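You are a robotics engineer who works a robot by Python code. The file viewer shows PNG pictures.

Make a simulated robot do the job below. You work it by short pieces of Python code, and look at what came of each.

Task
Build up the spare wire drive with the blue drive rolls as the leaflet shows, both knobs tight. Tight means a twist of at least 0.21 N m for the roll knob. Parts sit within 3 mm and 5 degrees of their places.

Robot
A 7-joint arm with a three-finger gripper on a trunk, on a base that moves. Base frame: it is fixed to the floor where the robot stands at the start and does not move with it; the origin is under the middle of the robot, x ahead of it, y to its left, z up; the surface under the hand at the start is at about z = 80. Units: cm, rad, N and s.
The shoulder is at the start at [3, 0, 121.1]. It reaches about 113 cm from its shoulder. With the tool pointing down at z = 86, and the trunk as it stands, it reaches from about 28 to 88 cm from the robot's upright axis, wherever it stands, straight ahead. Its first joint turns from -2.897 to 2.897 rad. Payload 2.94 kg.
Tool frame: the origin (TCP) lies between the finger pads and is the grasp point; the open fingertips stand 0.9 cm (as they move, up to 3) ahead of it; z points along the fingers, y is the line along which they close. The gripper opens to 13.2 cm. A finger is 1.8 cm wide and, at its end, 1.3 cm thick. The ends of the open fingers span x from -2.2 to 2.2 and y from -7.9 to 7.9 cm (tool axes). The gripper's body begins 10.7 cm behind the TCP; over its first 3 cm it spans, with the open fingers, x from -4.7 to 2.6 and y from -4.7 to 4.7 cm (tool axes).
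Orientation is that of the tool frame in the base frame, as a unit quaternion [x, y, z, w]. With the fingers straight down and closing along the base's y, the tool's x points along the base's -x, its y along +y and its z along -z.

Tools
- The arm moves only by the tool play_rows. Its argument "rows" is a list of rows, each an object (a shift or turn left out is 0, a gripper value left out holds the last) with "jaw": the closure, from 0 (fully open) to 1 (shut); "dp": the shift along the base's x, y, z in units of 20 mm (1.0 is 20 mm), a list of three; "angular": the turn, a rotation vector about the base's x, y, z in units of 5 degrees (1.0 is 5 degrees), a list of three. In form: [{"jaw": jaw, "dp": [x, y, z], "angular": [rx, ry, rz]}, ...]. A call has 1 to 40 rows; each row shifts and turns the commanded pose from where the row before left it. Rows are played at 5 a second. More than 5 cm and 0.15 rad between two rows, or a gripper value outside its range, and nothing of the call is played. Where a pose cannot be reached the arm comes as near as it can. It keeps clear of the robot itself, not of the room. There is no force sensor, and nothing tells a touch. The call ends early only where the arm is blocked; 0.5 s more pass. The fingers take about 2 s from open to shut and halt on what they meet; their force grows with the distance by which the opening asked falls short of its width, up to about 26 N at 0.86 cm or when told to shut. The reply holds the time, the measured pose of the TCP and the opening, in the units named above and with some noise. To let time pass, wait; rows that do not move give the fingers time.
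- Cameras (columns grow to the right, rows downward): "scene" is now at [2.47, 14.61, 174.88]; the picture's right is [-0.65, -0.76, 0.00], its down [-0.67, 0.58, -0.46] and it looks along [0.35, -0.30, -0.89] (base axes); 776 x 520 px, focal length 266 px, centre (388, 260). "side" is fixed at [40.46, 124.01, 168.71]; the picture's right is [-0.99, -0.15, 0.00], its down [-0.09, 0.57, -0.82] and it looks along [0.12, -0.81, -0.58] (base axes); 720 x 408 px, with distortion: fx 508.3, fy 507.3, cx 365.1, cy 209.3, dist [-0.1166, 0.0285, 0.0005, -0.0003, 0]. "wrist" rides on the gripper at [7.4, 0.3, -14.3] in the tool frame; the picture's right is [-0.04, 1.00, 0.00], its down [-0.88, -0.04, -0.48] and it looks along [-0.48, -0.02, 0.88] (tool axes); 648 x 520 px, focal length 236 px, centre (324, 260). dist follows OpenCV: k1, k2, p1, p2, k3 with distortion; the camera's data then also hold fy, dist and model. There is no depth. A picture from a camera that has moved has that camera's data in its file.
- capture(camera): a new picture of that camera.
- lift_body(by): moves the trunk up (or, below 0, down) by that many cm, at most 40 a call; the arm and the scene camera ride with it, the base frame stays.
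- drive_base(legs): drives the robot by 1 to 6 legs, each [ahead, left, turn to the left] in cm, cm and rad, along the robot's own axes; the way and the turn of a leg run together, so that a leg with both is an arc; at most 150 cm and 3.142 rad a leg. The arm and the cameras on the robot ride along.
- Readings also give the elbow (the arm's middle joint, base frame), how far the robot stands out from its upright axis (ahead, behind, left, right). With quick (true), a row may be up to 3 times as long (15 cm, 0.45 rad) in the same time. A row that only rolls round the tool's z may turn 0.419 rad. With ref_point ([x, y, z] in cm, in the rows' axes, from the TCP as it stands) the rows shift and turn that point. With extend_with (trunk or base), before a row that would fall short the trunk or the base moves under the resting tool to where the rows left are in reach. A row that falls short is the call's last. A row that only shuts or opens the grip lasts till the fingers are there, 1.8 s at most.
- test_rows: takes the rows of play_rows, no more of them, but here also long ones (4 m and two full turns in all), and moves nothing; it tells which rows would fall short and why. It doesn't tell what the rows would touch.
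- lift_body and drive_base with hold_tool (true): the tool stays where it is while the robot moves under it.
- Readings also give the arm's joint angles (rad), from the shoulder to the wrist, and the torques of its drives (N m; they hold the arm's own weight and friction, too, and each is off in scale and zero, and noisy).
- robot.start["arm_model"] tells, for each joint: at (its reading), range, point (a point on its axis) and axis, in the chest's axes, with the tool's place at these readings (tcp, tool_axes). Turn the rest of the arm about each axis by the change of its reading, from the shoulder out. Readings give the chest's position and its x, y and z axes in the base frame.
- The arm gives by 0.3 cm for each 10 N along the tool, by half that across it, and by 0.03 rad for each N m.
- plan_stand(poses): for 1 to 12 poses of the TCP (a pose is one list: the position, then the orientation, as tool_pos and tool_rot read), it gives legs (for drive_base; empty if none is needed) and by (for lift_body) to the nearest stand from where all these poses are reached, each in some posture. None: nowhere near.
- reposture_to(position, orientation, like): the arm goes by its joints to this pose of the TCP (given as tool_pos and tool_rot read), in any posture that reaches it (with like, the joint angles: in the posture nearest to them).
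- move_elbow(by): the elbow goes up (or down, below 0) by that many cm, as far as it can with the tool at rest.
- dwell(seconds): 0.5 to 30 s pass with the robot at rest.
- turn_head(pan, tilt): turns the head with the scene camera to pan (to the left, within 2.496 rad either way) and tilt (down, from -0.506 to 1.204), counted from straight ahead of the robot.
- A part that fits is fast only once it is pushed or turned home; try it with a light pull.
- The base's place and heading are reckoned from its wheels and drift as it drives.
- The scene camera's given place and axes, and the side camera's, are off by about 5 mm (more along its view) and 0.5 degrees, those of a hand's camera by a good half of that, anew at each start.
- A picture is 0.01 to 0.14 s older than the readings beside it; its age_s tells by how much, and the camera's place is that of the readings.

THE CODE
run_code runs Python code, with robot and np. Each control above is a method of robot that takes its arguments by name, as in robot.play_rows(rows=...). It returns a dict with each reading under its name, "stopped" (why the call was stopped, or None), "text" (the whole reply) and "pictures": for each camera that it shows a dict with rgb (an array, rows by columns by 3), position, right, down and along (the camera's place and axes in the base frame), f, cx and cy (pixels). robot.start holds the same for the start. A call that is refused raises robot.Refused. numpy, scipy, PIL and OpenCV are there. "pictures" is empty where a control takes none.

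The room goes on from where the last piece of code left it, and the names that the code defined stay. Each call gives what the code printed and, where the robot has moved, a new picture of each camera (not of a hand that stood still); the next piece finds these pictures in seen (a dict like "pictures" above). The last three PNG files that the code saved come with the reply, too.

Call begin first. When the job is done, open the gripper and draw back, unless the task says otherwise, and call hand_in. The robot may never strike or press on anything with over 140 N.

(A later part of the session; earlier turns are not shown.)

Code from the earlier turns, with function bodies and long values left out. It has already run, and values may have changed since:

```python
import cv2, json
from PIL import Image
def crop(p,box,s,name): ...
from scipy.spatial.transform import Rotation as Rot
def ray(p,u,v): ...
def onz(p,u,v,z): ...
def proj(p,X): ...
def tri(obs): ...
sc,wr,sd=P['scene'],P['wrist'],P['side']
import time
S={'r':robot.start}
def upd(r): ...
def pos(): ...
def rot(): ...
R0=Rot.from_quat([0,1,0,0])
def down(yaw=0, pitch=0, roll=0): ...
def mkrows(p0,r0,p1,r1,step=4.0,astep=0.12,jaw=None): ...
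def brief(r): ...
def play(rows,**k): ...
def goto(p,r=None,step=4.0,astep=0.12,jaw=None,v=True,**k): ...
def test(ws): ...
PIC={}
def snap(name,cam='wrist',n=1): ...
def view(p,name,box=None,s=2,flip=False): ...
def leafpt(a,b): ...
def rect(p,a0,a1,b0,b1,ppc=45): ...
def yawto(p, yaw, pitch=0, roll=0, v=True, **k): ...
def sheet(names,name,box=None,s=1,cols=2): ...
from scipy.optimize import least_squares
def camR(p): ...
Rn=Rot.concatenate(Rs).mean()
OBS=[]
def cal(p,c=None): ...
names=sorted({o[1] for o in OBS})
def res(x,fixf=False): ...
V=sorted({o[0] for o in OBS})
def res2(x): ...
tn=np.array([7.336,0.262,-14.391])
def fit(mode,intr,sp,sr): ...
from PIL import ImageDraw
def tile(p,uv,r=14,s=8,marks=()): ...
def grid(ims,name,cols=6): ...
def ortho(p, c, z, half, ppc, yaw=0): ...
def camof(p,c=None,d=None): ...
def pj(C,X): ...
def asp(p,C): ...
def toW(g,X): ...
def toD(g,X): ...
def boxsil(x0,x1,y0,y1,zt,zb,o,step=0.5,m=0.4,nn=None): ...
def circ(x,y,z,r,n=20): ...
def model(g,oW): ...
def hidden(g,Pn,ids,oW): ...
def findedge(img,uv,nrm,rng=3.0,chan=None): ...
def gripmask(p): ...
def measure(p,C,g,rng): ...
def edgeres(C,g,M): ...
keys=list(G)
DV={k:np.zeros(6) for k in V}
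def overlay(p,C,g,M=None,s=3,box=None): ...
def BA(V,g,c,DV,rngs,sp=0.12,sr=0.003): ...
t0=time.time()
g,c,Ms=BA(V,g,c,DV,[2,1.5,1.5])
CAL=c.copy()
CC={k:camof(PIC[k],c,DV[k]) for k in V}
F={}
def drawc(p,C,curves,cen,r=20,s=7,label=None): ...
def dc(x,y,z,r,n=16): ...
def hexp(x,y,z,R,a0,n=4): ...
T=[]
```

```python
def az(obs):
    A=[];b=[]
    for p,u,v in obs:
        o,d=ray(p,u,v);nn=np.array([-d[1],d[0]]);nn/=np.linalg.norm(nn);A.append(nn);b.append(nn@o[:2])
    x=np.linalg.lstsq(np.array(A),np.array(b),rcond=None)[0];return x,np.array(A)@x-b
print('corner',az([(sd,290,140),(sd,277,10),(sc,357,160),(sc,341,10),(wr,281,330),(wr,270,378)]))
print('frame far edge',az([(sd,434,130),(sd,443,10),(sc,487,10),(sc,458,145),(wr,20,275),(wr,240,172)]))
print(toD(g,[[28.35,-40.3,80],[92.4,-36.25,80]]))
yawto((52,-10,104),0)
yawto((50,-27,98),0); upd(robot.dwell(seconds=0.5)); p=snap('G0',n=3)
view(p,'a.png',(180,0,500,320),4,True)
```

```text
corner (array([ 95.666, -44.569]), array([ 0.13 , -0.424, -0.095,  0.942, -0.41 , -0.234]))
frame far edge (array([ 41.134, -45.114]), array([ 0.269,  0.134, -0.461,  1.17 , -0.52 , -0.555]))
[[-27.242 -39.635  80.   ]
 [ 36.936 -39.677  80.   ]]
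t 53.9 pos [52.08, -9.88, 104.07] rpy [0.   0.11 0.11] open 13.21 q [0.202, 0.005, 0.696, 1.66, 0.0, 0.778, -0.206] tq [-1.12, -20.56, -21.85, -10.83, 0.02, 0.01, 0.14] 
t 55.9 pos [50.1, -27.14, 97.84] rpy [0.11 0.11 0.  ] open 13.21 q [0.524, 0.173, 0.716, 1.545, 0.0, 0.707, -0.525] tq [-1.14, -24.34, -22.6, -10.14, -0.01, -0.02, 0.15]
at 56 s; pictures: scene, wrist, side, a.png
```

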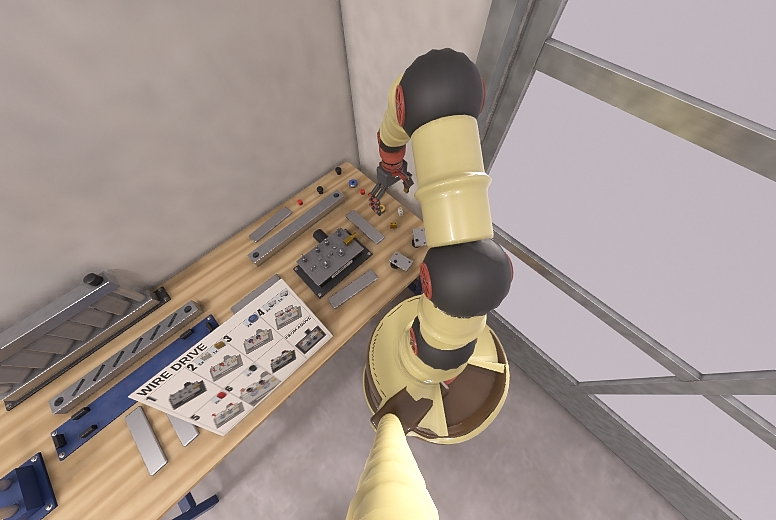

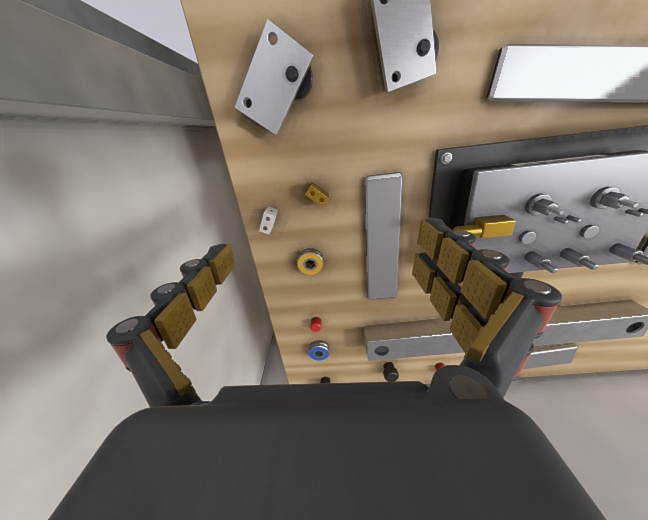

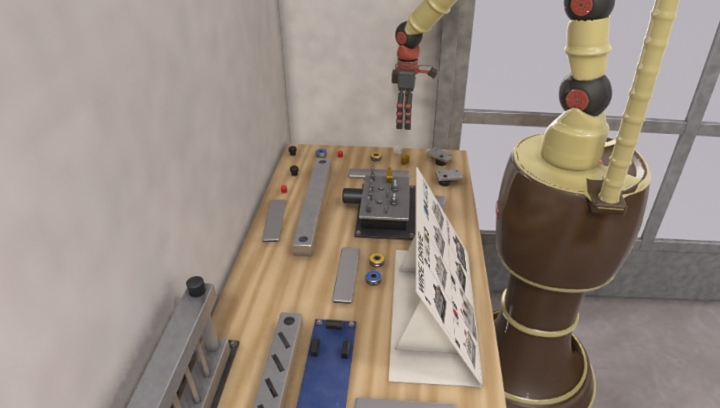

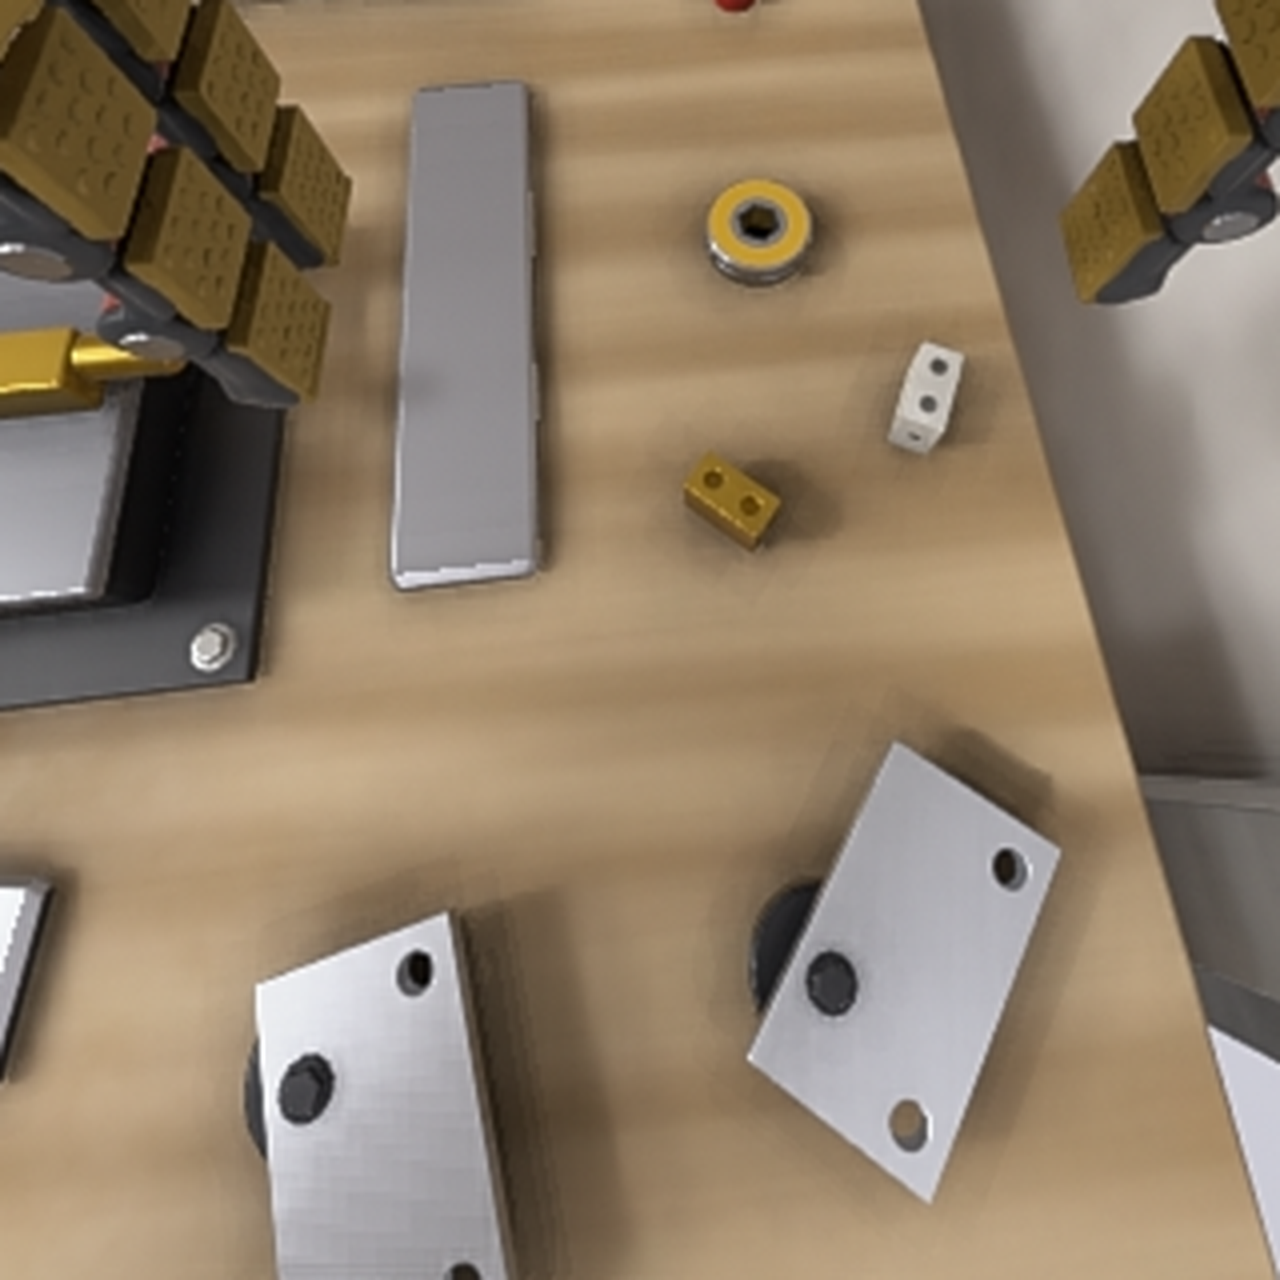

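```python
def jaw(j,n=1,v=True):
    r=play([{'jaw':float(j)}]+[{}]*n)
    if v: brief(r)
    return r
JM=[]
for j in (0.4,0.6,0.7,0.8,0.9,1.0):
    r=jaw(j,3); snap('J%d'%(j*100),n=2); JM.append((j,r['opening']))
sheet(['J40','J60','J70','J80','J90','J100'],'a.png',(224,160,444,400),2.4,3)
```

```text
t 58.9 pos [49.89, -26.97, 97.94] rpy [0.11 0.11 0.  ] open 7.92 q [0.525, 0.168, 0.716, 1.548, 0.0, 0.705, -0.525] tq [-0.88, -24.49, -22.34, -9.94, 0.03, -0.06, 0.14] 
t 60.4 pos [49.92, -27.0, 97.97] rpy [0.11 0.11 0.  ] open 5.33 q [0.525, 0.169, 0.716, 1.546, 0.0, 0.709, -0.527] tq [-0.7, -24.11, -22.66, -10.12, 0.03, 0.05, 0.12] 
t 61.8 pos [49.97, -27.03, 97.94] rpy [0.11 0.11 0.11] open 3.9 q [0.524, 0.169, 0.714, 1.546, 0.0, 0.71, -0.525] tq [-0.73, -24.13, -22.74, -10.11, 0.04, 0.05, 0.13] 
t 63.2 pos [49.94, -27.03, 97.91] rpy [-0.23  0.    0.11] open 2.59 q [0.524, 0.166, 0.717, 1.552, -0.002, 0.7, -0.524] tq [-0.76, -24.07, -22.7, -10.13, 0.03, 0.01, 0.1] 
t 64.8 pos [49.98, -27.06, 97.93] rpy [-0.11  0.    0.11] open 1.32 q [0.524, 0.168, 0.717, 1.55, -0.002, 0.703, -0.524] tq [-0.71, -24.17, -22.73, -10.12, 0.02, 0.05, 0.12] 
t 66.2 pos [49.92, -26.94, 97.77] rpy [-0.11  0.    0.11] open 0.0 q [0.524, 0.168, 0.717, 1.55, 0.0, 0.703, -0.525] tq [-0.73, -24.03, -22.67, -10.18, 0.02, 0.03, 0.12]
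at 66 s; pictures: scene, wrist, side, a.png
```

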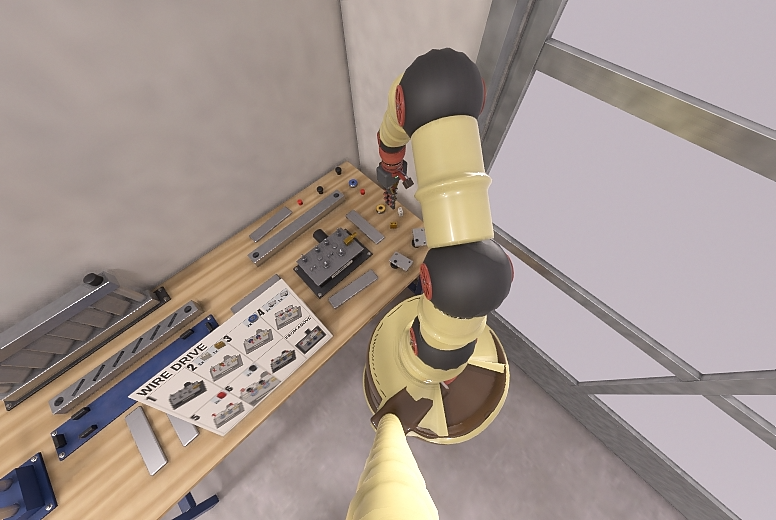

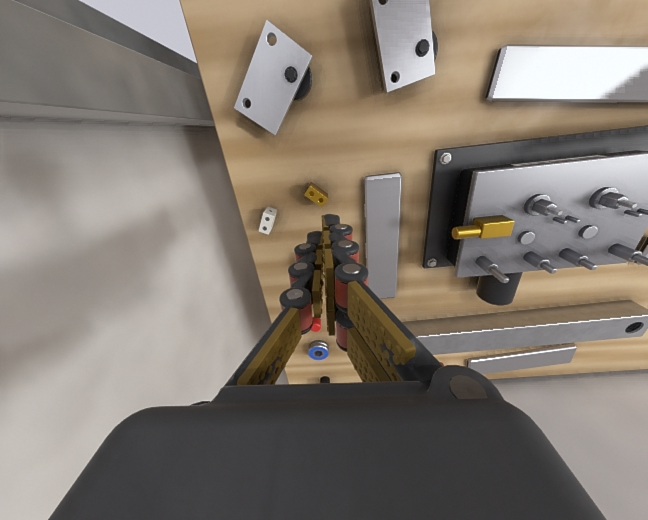

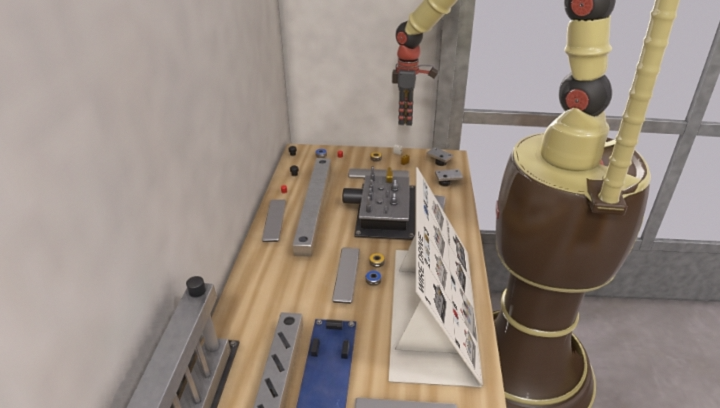

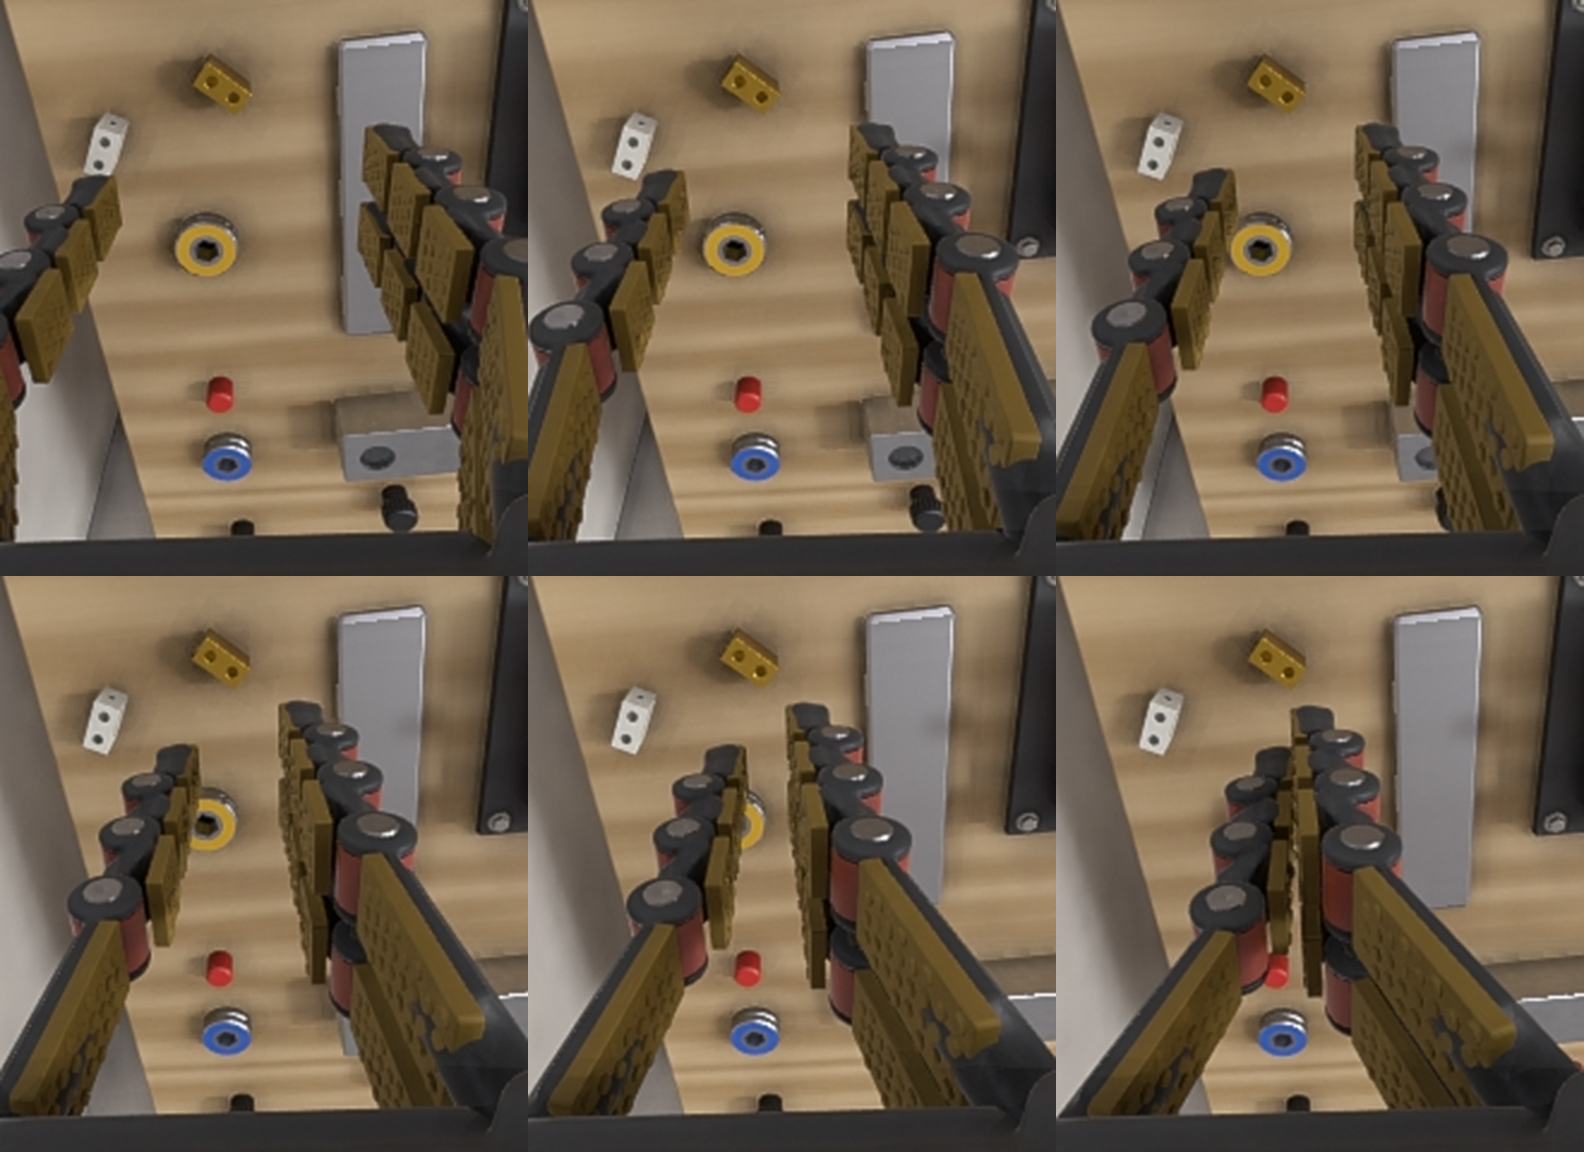

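```python
Rn_=Rn.as_matrix()
CT=(tn+Rn_@CAL[:3],Rn_@Rot.from_rotvec(CAL[3:6]).as_matrix(),235.9)   # camera in the tool frame
print(CT)
def rayC(C,u,v):
    d=C[1]@np.array([(u-324)/C[2],(v-260)/C[2],1]);return C[0],d
def hit(C,u,v,ax,val):
    o,d=rayC(C,u,v);return o+d*(val-o[ax])/d[ax]
for j,a,b in [(0,(422,219.5),(230,245)),(.4,(375.7,213.3),(272.8,233.75)),(.6,(358.2,212.5),(289.4,231.7)),(.7,(349,212.5),(298.6,230.8)),(.8,(340.7,212.9),(306,230.8)),(.9,(331.5,213.75),(314.4,230.8)),(1,(322.3,215),(322,231))]:
    print(j,hit(CT,*a,0,2.2),hit(CT,*b,0,0.9))
def shift(a,b,box):
    A=cv2.cvtColor(PIC[a]['rgb'],cv2.COLOR_RGB2GRAY)[box[1]:box[3],box[0]:box[2]].astype(np.float32);B=cv2.cvtColor(PIC[b]['rgb'],cv2.COLOR_RGB2GRAY)[box[1]:box[3],box[0]:box[2]].astype(np.float32)
    W=np.eye(2,3,dtype=np.float32);_,W=cv2.findTransformECC(A,B,W,cv2.MOTION_TRANSLATION);return W[:,2]
for k in ['J40','J60','J70','J80','J90','J100']: print(k,shift('G0',k,(230,10,460,200)),PIC[k]['position'],PIC[k]['tp'])
yawto((55,20,118),0)
yawto((56,45,128),90); jaw(0.85,2); p=snap('sv','side',4); u,v=proj(p,pos())[0]; view(p,'a.png',(int(u-80),int(v-110),int(u+80),int(v+40)),7)
p=snap('sv2','scene',4); u,v=proj(p,pos())[0]; view(p,'b.png',(int(u-80),int(v-80),int(u+80),int(v+60)),6)
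```

```text
(array([  7.627,   0.301, -14.36 ]), array([[-0.044, -0.877, -0.479],
       [ 0.999, -0.039, -0.02 ],
       [-0.001, -0.48 ,  0.878]]), 235.9)
0 [2.2   6.584 0.655] [ 0.9   -6.589  0.692]
0.4 [2.2   3.856 2.382] [ 0.9   -3.906  2.472]
0.6 [2.2   2.628 2.748] [ 0.9   -2.665  2.756]
0.7 [2.2   1.952 2.844] [ 0.9   -1.96   2.865]
0.8 [2.2   1.33  2.833] [ 0.9   -1.377  2.801]
0.9 [2.2   0.638 2.722] [ 0.9   -0.721  2.728]
1 [ 2.2   -0.047  2.517] [ 0.9   -0.132  2.621]
J40 [-0.651  1.095] [ 42.66 -26.82 112.27] [ 49.89 -26.97  97.94]
J60 [-0.589  1.112] [ 42.71 -26.87 112.3 ] [ 49.92 -27.    97.97]
J70 [-1.829  1.156] [ 42.62 -26.76 112.35] [ 49.97 -27.03  97.94]
J80 [-0.965  0.254] [ 42.64 -26.71 112.31] [ 49.94 -27.03  97.91]
J90 [-0.797  0.128] [ 42.69 -26.76 112.34] [ 49.98 -27.06  97.93]
J100 [-0.958  0.442] [ 42.58 -26.8  112.24] [ 49.92 -26.94  97.77]
t 70.0 pos [55.24, 19.85, 117.93] rpy [-0.23  0.    0.11] open 0.0 q [-0.365, 0.054, 0.497, 1.482, -0.002, 1.105, 0.363] tq [-0.87, -22.63, -22.76, -12.79, 0.02, -0.07, 0.14] 
t 73.2 pos [55.92, 45.14, 128.19] rpy [ 0.41  0.08 90.  ] open 0.0 q [-0.703, 0.445, 0.248, 0.974, 0.005, 1.471, -0.867] tq [-1.09, -30.08, -25.03, -14.08, -0.07, 0.09, 0.11] 
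t 74.9 pos [55.86, 44.94, 128.35] rpy [ 0.41  0.08 90.  ] open 2.0 q [-0.703, 0.445, 0.248, 0.974, 0.003, 1.473, -0.866] tq [-0.52, -31.44, -24.7, -13.48, 0.05, -0.03, 0.08]
at 75 s; pictures: scene, wrist, side, a.png, b.png
```

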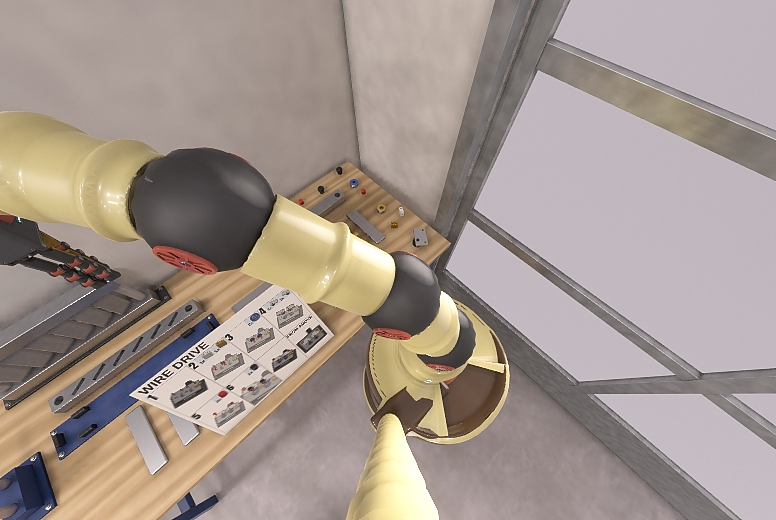

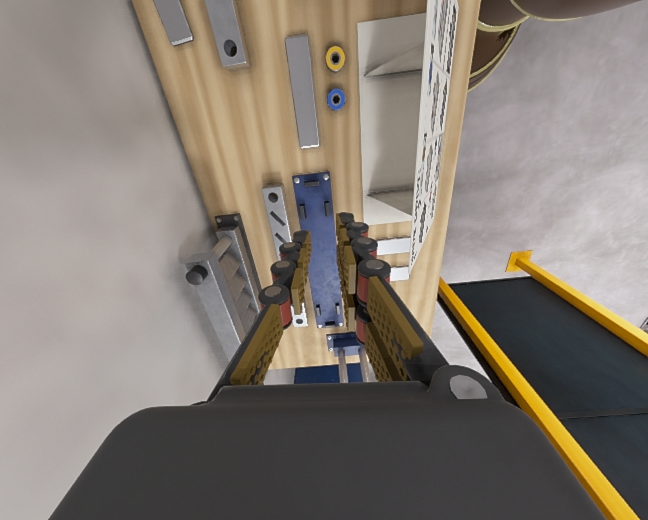

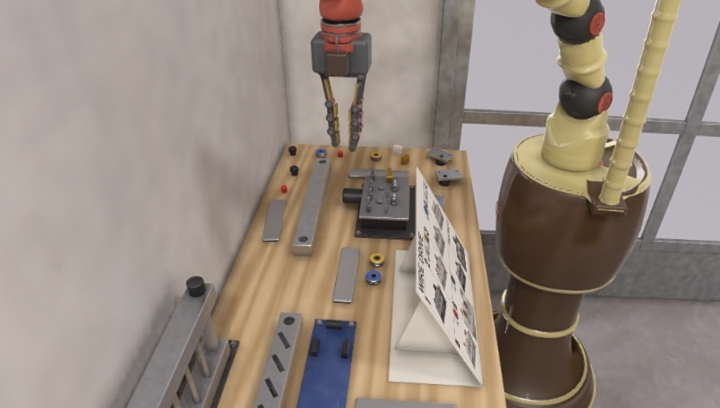

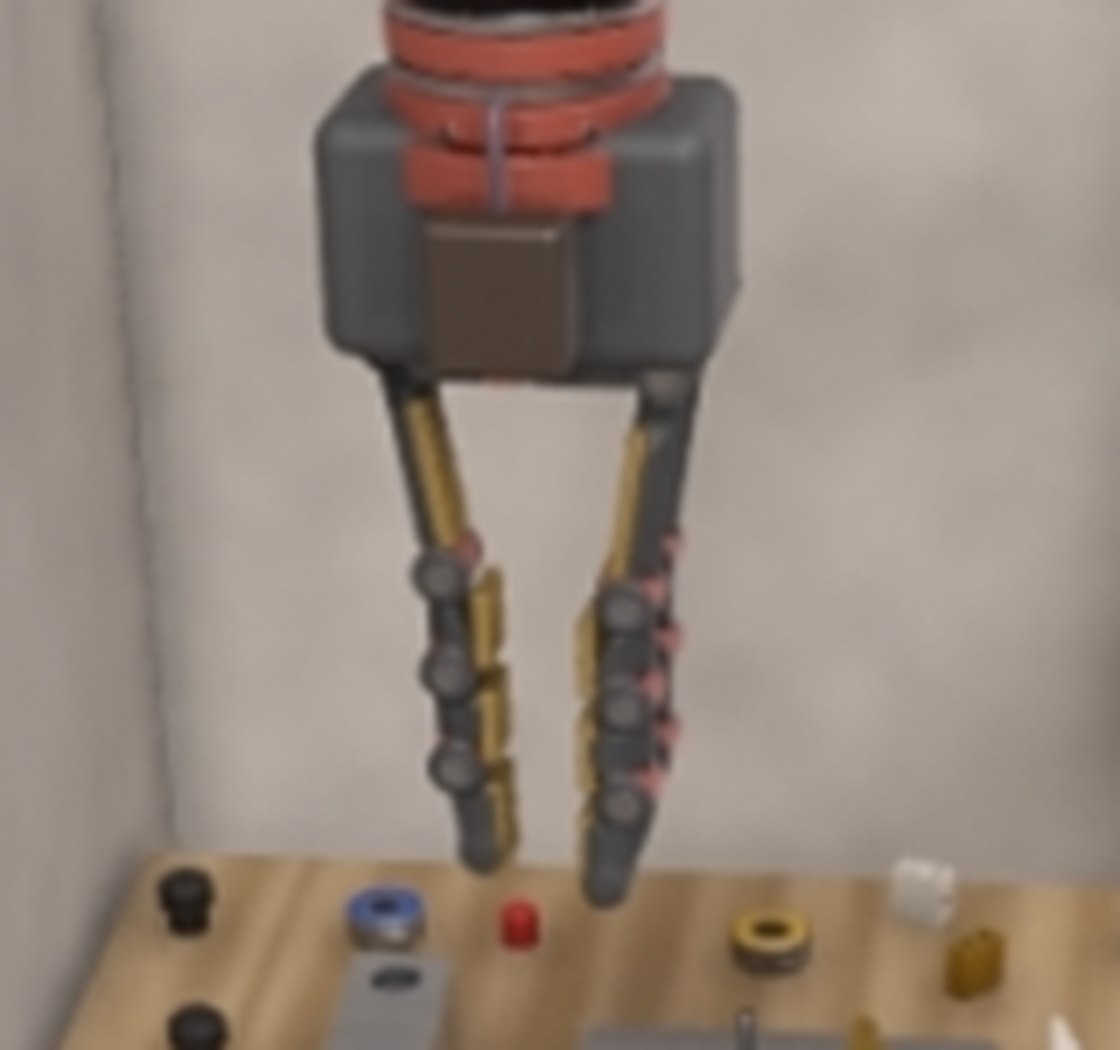

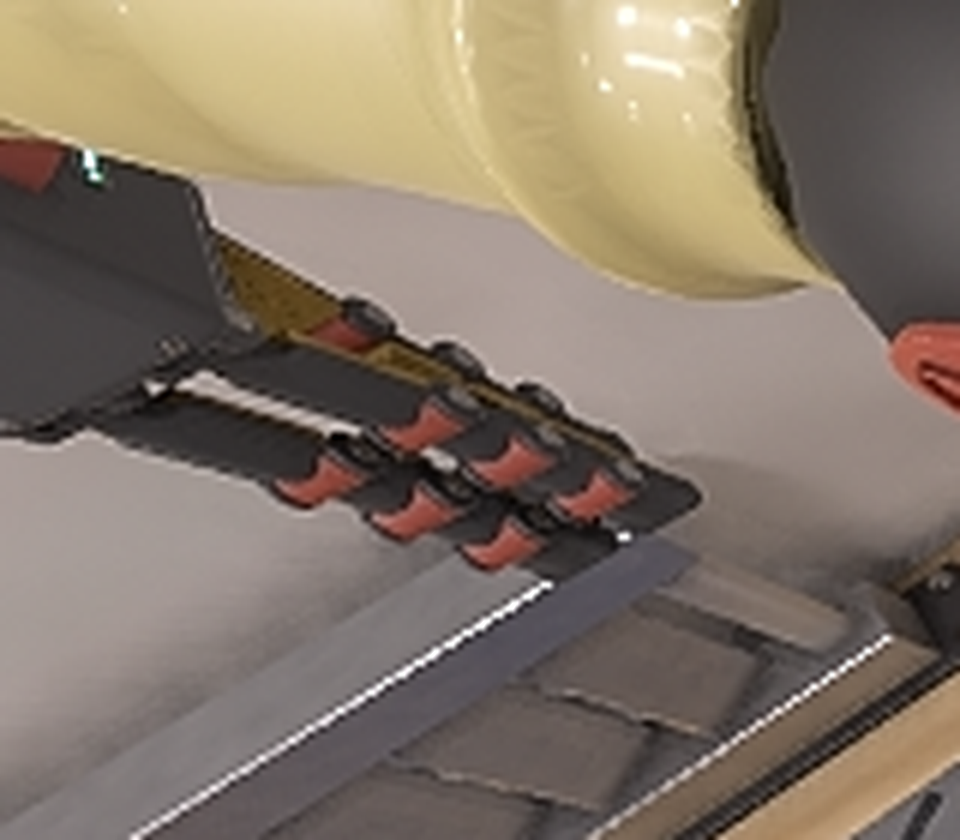

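```python
def mask_for(p):
    m=np.zeros((520,648),np.uint8);w=p['open']/2
    for sgn,xs in((1,2.5),(-1,1.2)):
        tipz=3.2
        pts=[[x,sgn*y,z] for x in(-xs,xs) for y,z in((w-0.2,tipz),(w+1.6,tipz),(w+2.4,-4),(w-0.2,-4),(2.3,-10.7),(5,-10.7))]
        cv2.fillConvexPoly(m,cv2.convexHull(pj(CT,np.array(pts)).clip(-2000,2000).astype(np.int32)),1)
    m[375:]=1;return m
def locate(p,extra=None,rngs=(5,3,1.5,1.5),v=False):
    m=mask_for(p)
    if extra is not None: m=m|extra
    p['mask']=m;d=np.zeros(6)
    for rng in rngs:
        M=measure(p,camof(p,CAL,d),g,rng)
        r=least_squares(lambda d:np.r_[edgeres(camof(p,CAL,d),g,M),d[:3]/0.15*0.5,d[3:]/0.002*0.5],d,loss='cauchy',f_scale=0.5 if rng<3 else 1.0,x_scale='jac');d=r.x
    C=camof(p,CAL,d);p['C']=C;p['M']=M
    Rt=C[1]@CT[1].T;p['Tt']=(C[0]-Rt@CT[0],Rt)
    if v: print('loc n',len(M[0]),'med',round(float(np.median(np.abs(r.fun[:-6]))),2),'d',d[:3],np.degrees(d[3:]))
    return p['Tt']
def rpy(Rt): return (Rot.from_matrix(Rt)*R0.inv()).as_euler('xyz',degrees=True)
yawto((56,10,118),0); yawto((54,1,94),3.66)
def step(dp=(0,0,0),w=(0,0,0),n=1,tail=0,j=None,v=False,**k):
    rows=[{'dp':(np.array(dp)/2/n).tolist(),'angular':(np.array(w)/5/n).tolist()} for _ in range(n)]+[{} for _ in range(tail)]
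    if j is not None: rows[0]['jaw']=j
    r=play(rows,**k)
    if v: brief(r)
    return r
for dp in [None,(0,0,0),(0,0,0),(0,0,0),(.1,0,0),(.1,0,0),(.1,0,0),(-.1,0,0),(-.1,0,0),(0,.1,0),(0,.1,0),(0,-.1,0),(0,-.1,0),(0,0,-.5),(0,0,-.5),(0,0,-.5),(0,0,1.5)]:
    if dp is not None: step(dp)
    p=snap('tmp');o,Rt=locate(p);print(dp,'vis',o,rpy(Rt),'read',pos(),S['r']['joint angles'])
overlay(p,p['C'],g,p['M'],s=2.5,box=(100,20,560,360)).save('a.png')
```

```text
t 78.4 pos [55.86, 10.1, 118.01] rpy [-0.23 -0.12 -0.34] open 2.0 q [-0.187, 0.01, 0.499, 1.543, -0.002, 1.086, 0.194] tq [-0.3, -20.94, -22.35, -13.11, -0.06, -0.06, 0.07] 
t 80.8 pos [54.05, 0.77, 93.76] rpy [-0.34  0.13  3.67] open 2.0 q [-0.017, 0.169, 0.738, 1.639, -0.007, 0.593, -0.04] tq [-1.14, -23.13, -21.95, -8.99, -0.05, 0.07, 0.15] 
None vis [54.099  0.809 93.756] [-0.232  0.107  3.629] read [54.05  0.77 93.76] [-0.017, 0.169, 0.738, 1.639, -0.007, 0.593, -0.04]
(0, 0, 0) vis [54.069  0.816 93.758] [-0.242  0.098  3.632] read [54.02  0.78 93.77] [-0.017, 0.168, 0.738, 1.639, -0.007, 0.593, -0.04]
(0, 0, 0) vis [53.966  0.805 93.792] [-0.184  0.094  3.643] read [54.02  0.75 93.83] [-0.017, 0.166, 0.738, 1.642, -0.007, 0.593, -0.038]
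(0, 0, 0) vis [53.967  0.805 93.787] [-0.168  0.1    3.64 ] read [54.03  0.76 93.83] [-0.017, 0.166, 0.738, 1.641, -0.007, 0.593, -0.038]
(0.1, 0, 0) vis [54.184  0.844 93.744] [-0.24   0.116  3.639] read [54.2   0.91 93.82] [-0.017, 0.171, 0.737, 1.635, -0.007, 0.595, -0.038]
(0.1, 0, 0) vis [54.243  0.868 93.807] [-0.248  0.075  3.626] read [54.22  0.9  93.75] [-0.019, 0.171, 0.735, 1.634, -0.007, 0.597, -0.038]
(0.1, 0, 0) vis [54.382  0.832 93.771] [-0.221  0.108  3.637] read [54.33  0.92 93.84] [-0.017, 0.175, 0.735, 1.63, -0.007, 0.599, -0.04]
(-0.1, 0, 0) vis [54.357  0.892 93.822] [-0.208  0.083  3.609] read [54.36  0.9  93.94] [-0.019, 0.173, 0.735, 1.632, -0.007, 0.599, -0.037]
(-0.1, 0, 0) vis [54.242  0.913 93.763] [-0.268  0.07   3.624] read [54.08  0.87 93.91] [-0.019, 0.171, 0.737, 1.634, -0.007, 0.595, -0.037]
(0, 0.1, 0) vis [54.216  0.996 93.818] [-0.283  0.072  3.622] read [54.23  1.04 93.93] [-0.021, 0.169, 0.737, 1.635, -0.007, 0.597, -0.035]
(0, 0.1, 0) vis [54.268  1.113 93.832] [-0.301  0.058  3.618] read [54.23  1.15 93.74] [-0.023, 0.171, 0.735, 1.634, -0.007, 0.597, -0.033]
(0, -0.1, 0) vis [54.251  1.035 93.793] [-0.274  0.09   3.635] read [54.2   1.01 93.76] [-0.021, 0.171, 0.737, 1.634, -0.007, 0.597, -0.035]
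(0, -0.1, 0) vis [54.158  0.902 93.828] [-0.284  0.044  3.638] read [54.17  0.9  93.82] [-0.019, 0.169, 0.737, 1.637, -0.007, 0.595, -0.038]
(0, 0, -0.5) vis [54.195  0.89  93.355] [-0.23   0.112  3.623] read [54.19  0.9  93.4 ] [-0.019, 0.176, 0.74, 1.634, -0.007, 0.588, -0.038]
(0, 0, -0.5) vis [54.197  0.923 92.801] [-0.296  0.119  3.631] read [54.26  0.98 92.78] [-0.019, 0.185, 0.745, 1.63, -0.007, 0.579, -0.037]
(0, 0, -0.5) vis [54.212  0.914 92.319] [-0.259  0.082  3.65 ] read [54.28  0.98 92.37] [-0.019, 0.194, 0.749, 1.627, -0.007, 0.571, -0.037]
(0, 0, 1.5) vis [54.058  0.855 93.855] [-0.196  0.053  3.611] read [54.11  0.91 93.9 ] [-0.019, 0.182, 0.744, 1.635, -0.007, 0.579, -0.038]
at 89 s; pictures: scene, wrist, side, a.png
```

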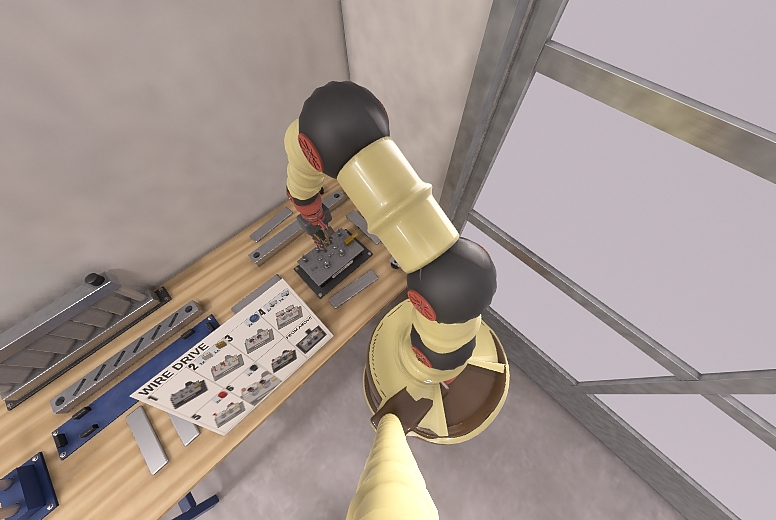

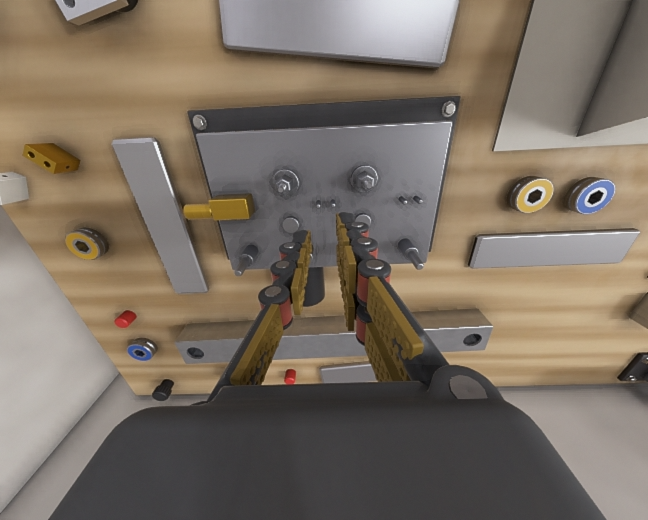

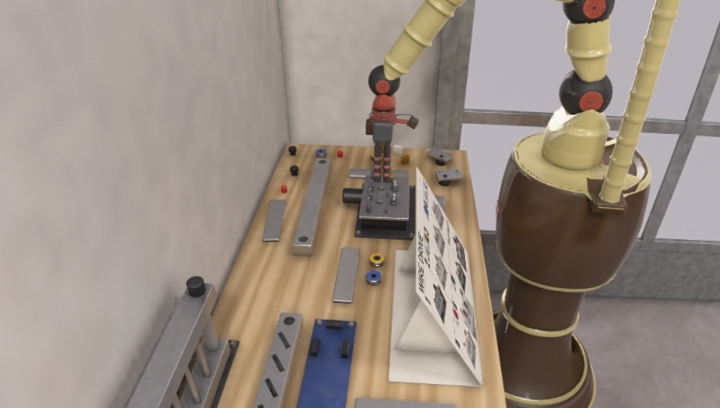

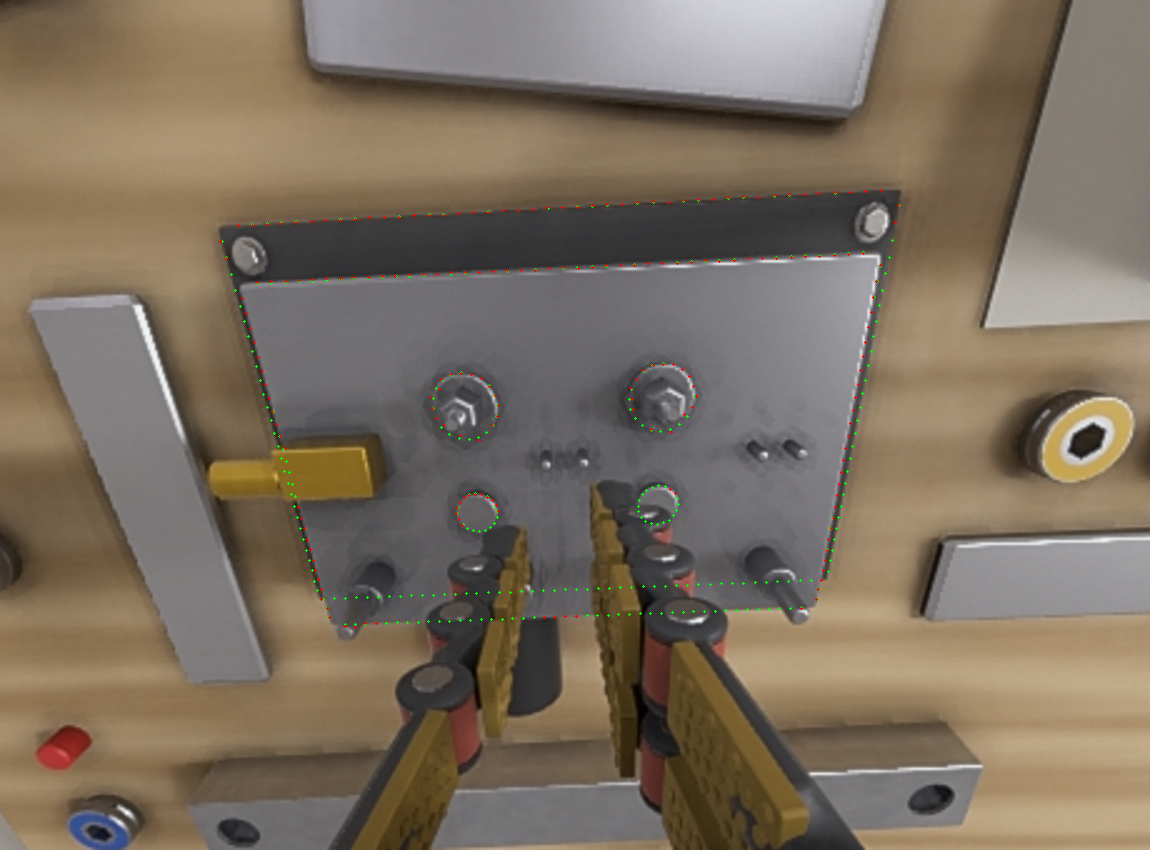

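```python
def Cof(p):
    # camera pose from the readings: mean of the camera's own data and the tool reading
    C=camof(p);Rt=C[1]@CT[1].T
    o2=p['tp']+Rt@CT[0];return ((C[0]+o2)/2,C[1],C[2])
G0=PIC['G0'];C=Cof(G0)
print('white',hit(C,500-938/4,320-367/4,2,82.4),hit(C,500-928/4,320-403/4,2,82.4))
print('brass',hit(C,500-712/4,320-479/4,2,82.4),hit(C,500-750/4,320-505/4,2,82.4))
yawto((52,-15,97),0,jaw=0.55)
yawto((52,-31,90),0); step(tail=1); p=snap('G1',n=3); view(p,'a.png',(230,130,400,290),7)
yawto((55,-31,90),-60); step(tail=1); p=snap('G2',n=3); view(p,'b.png',(230,130,400,290),7)
```

```text
white [ 53.548 -35.205  82.4  ] [ 52.311 -34.675  82.4  ]
brass [ 50.107 -27.45   82.4  ] [ 49.245 -28.6    82.4  ]
t 91.6 pos [52.12, -15.11, 97.04] rpy [ 0.11 -0.    0.11] open 5.91 q [0.3, 0.147, 0.709, 1.644, 0.005, 0.641, -0.305] tq [-0.53, -22.84, -21.86, -9.82, 0.08, 0.01, 0.09] 
t 93.1 pos [51.88, -30.97, 89.82] rpy [ 0.23 -0.    0.11] open 5.91 q [0.569, 0.389, 0.698, 1.44, 0.007, 0.613, -0.578] tq [-0.83, -27.22, -22.6, -9.43, -0.01, -0.05, 0.13] 
t 96.0 pos [55.08, -31.01, 90.12] rpy [ -0.1   -0.06 -60.41] open 5.91 q [0.539, 0.443, 0.665, 1.377, 0.002, 0.651, 0.515] tq [-0.98, -28.99, -23.5, -9.68, 0.1, 0.09, 0.06]
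at 96 s; pictures: scene, wrist, side, a.png, b.png
```

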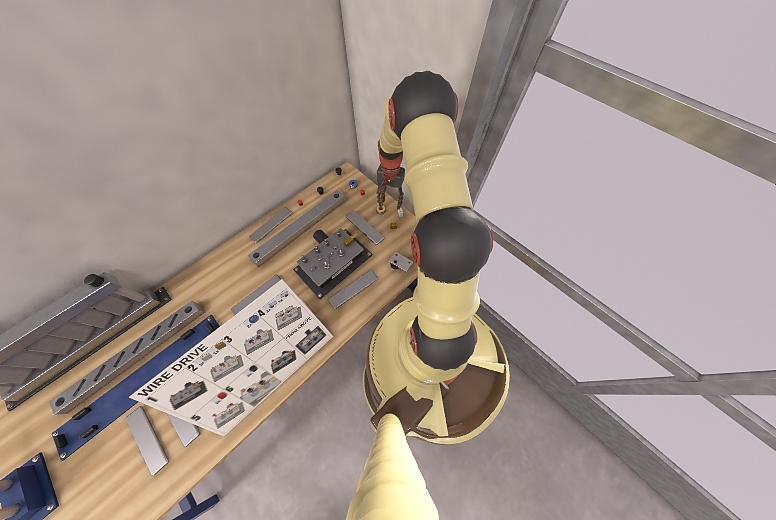

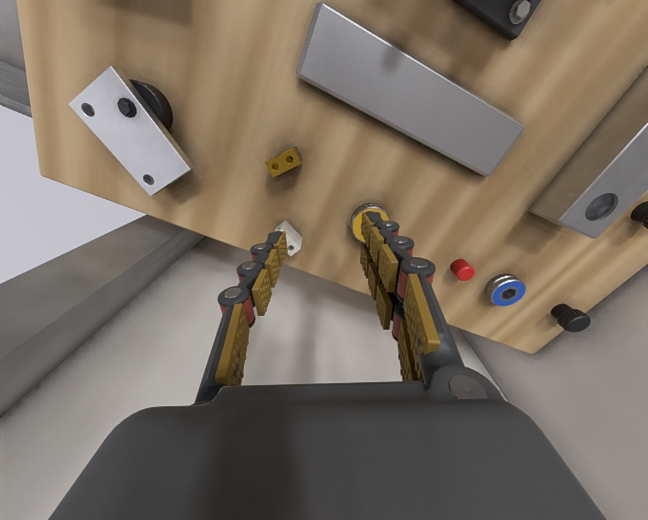

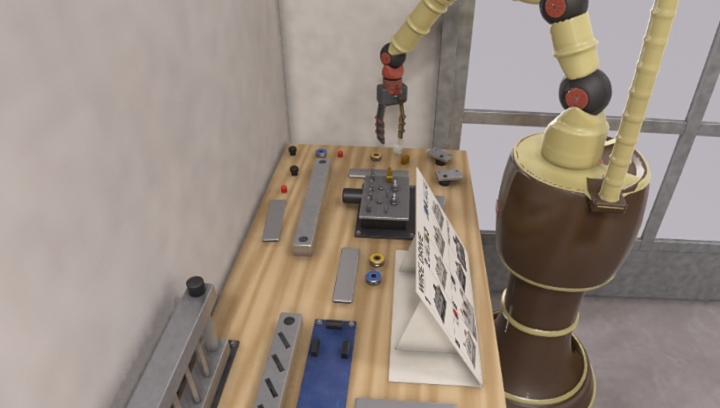

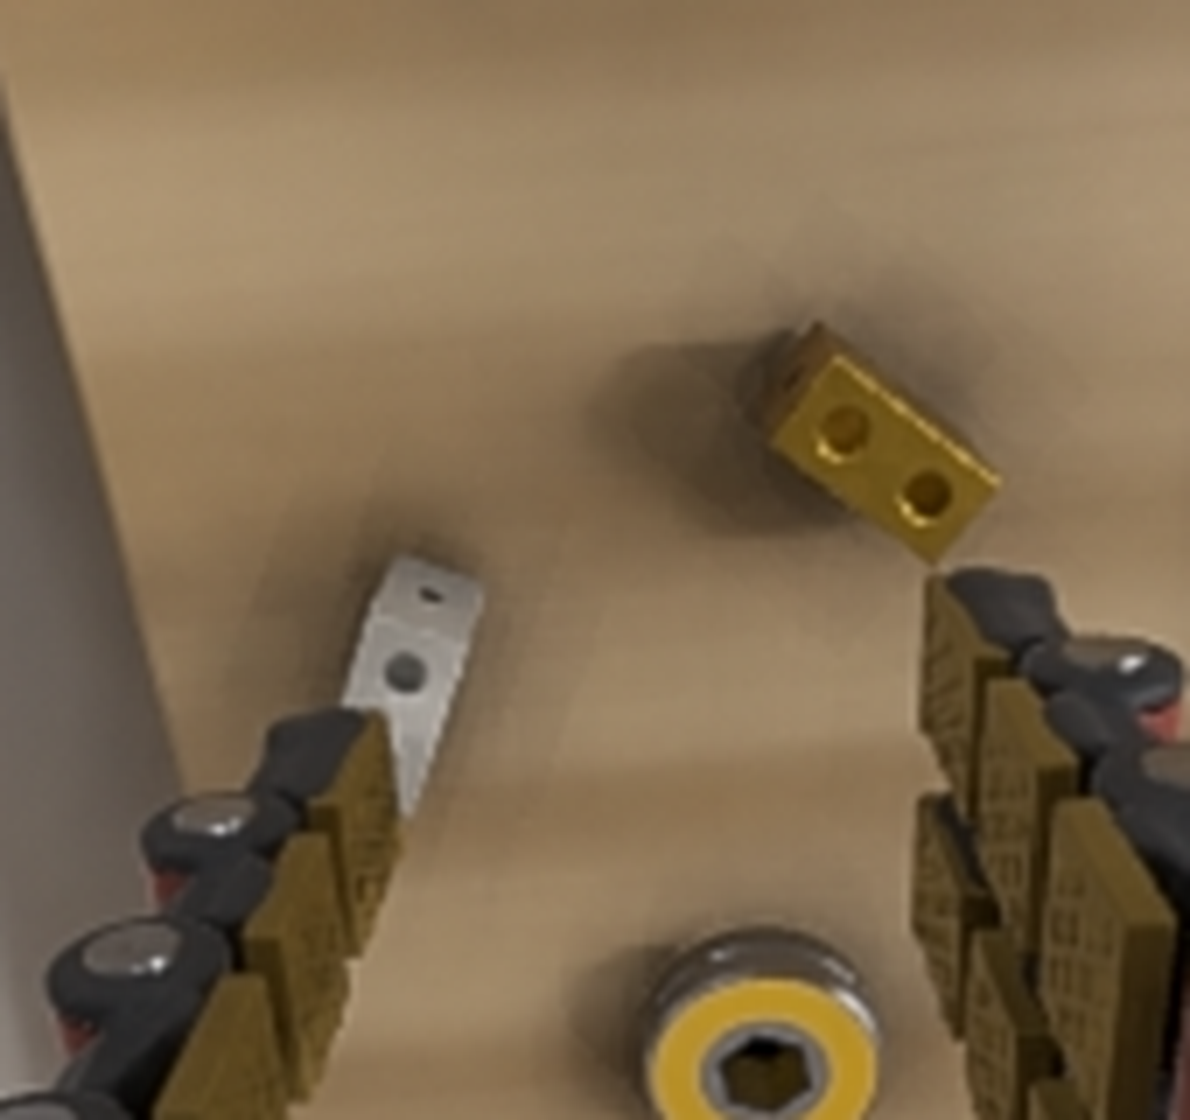

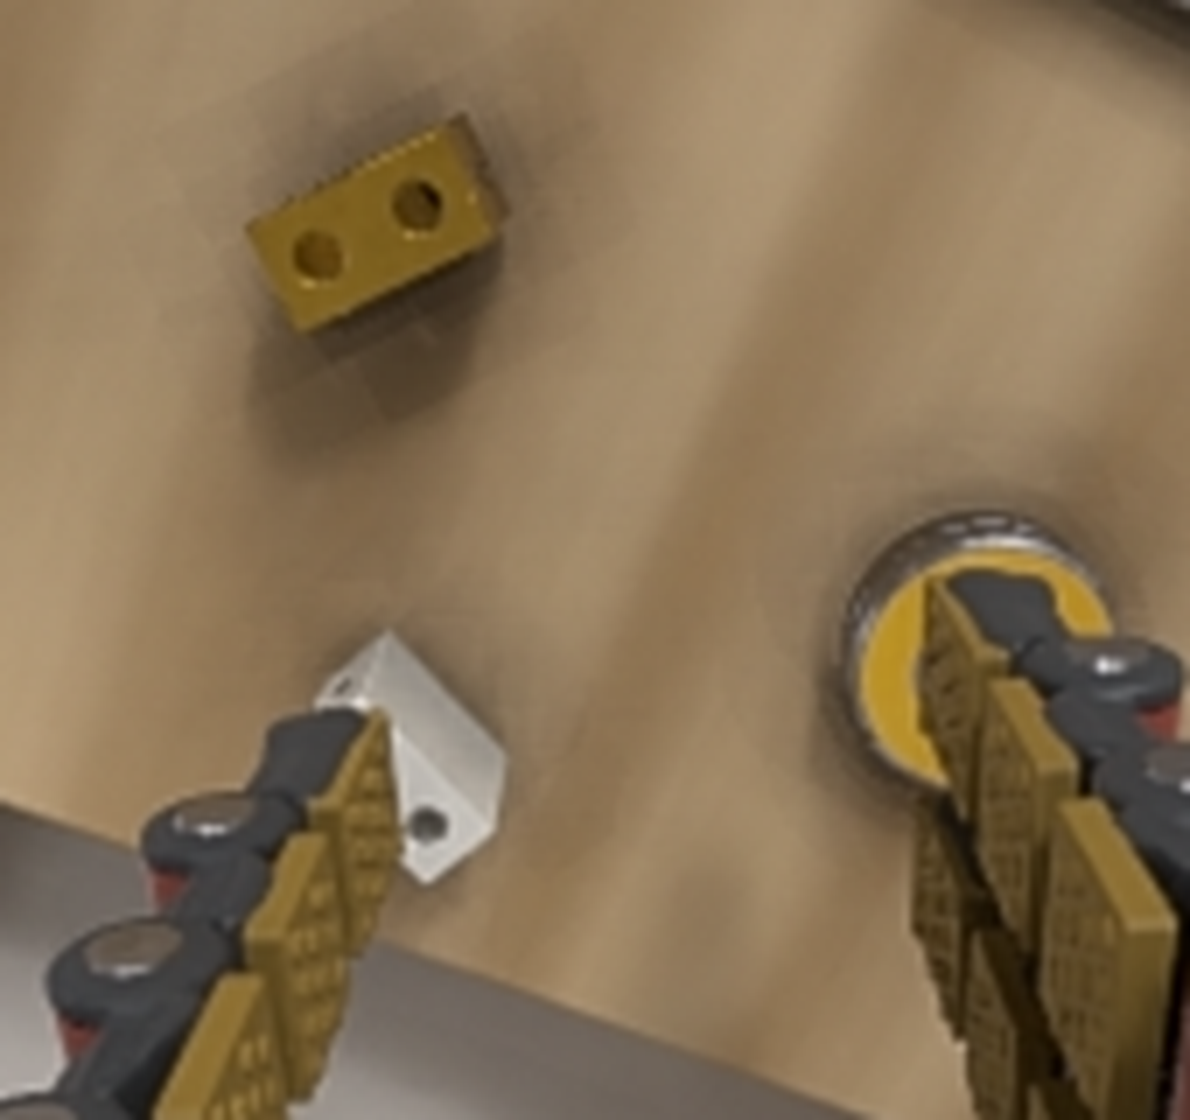

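```python
C1,C2=Cof(PIC['G1']),Cof(PIC['G2'])
f7=lambda x,y:(230+x/7,130+y/7)
def hgt(C,b,t,z=80):
    B=hit(C,*b,2,z);o,d=rayC(C,*t);s_=((B-o)[:2]@d[:2])/(d[:2]@d[:2]);return B,(o+d*s_)
print(hgt(C2,f7(508,762),f7(495,832)));print(hit(C2,*f7(390,628),2,80))
print(hgt(C1,f7(402,555),f7(370,613)));print(hgt(C1,f7(485,580),f7(468,645)))
def triC(obs):
    return tri([(asp({'cx':324,'cy':260},C),u,v) for C,(u,v) in obs])
f4=lambda x,y:(500-x/4,320-y/4)
print(triC([(C,f4(750,505)),(C1,f7(846,432)),(C2,f7(318,256))]),triC([(C,f4(712,479)),(C1,f7(926,497)),(C2,f7(418,207))]))
print(triC([(C,f4(928,403)),(C1,f7(405,673))]),triC([(C,f4(938,367)),(C2,f7(428,825))]))
for a in [(836,353),(1001,484),(932,562),(770,440)]: print(hit(C1,*f7(*a),2,82.4))
yawto((52.9,-34.9,88.5),-23,jaw=0.65); step(tail=1); p=snap('G3',n=3); view(p,'a.png',(260,150,400,310),7)
```

```text
(array([ 54.393, -34.827,  80.   ]), array([ 54.407, -34.824,  82.555]))
[ 51.835 -33.621  80.   ]
(array([ 51.19 , -34.811,  80.   ]), array([ 51.156, -34.869,  82.784]))
(array([ 51.626, -33.613,  80.   ]), array([ 51.633, -33.592,  82.864]))
(array([ 49.14 , -28.558,  82.682]), [0.047, 0.08, 0.033]) (array([ 50.019, -27.468,  82.623]), [0.037, 0.053, 0.042])
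(array([ 52.1  , -34.534,  82.794]), [0.083, 0.083]) (array([ 53.483, -35.157,  82.58 ]), [0.002, 0.002])
[ 48.144 -28.623  82.4  ]
[ 49.898 -26.441  82.4  ]
[ 50.908 -27.309  82.4  ]
[ 49.194 -29.469  82.4  ]
t 98.2 pos [52.7, -34.88, 88.62] rpy [ -0.07   0.34 -23.18] open 4.63 q [0.613, 0.476, 0.667, 1.36, 0.0, 0.639, -0.206] tq [-0.12, -30.22, -23.02, -9.22, -0.06, -0.06, 0.15]
at 99 s; pictures: scene, wrist, side, a.png
```

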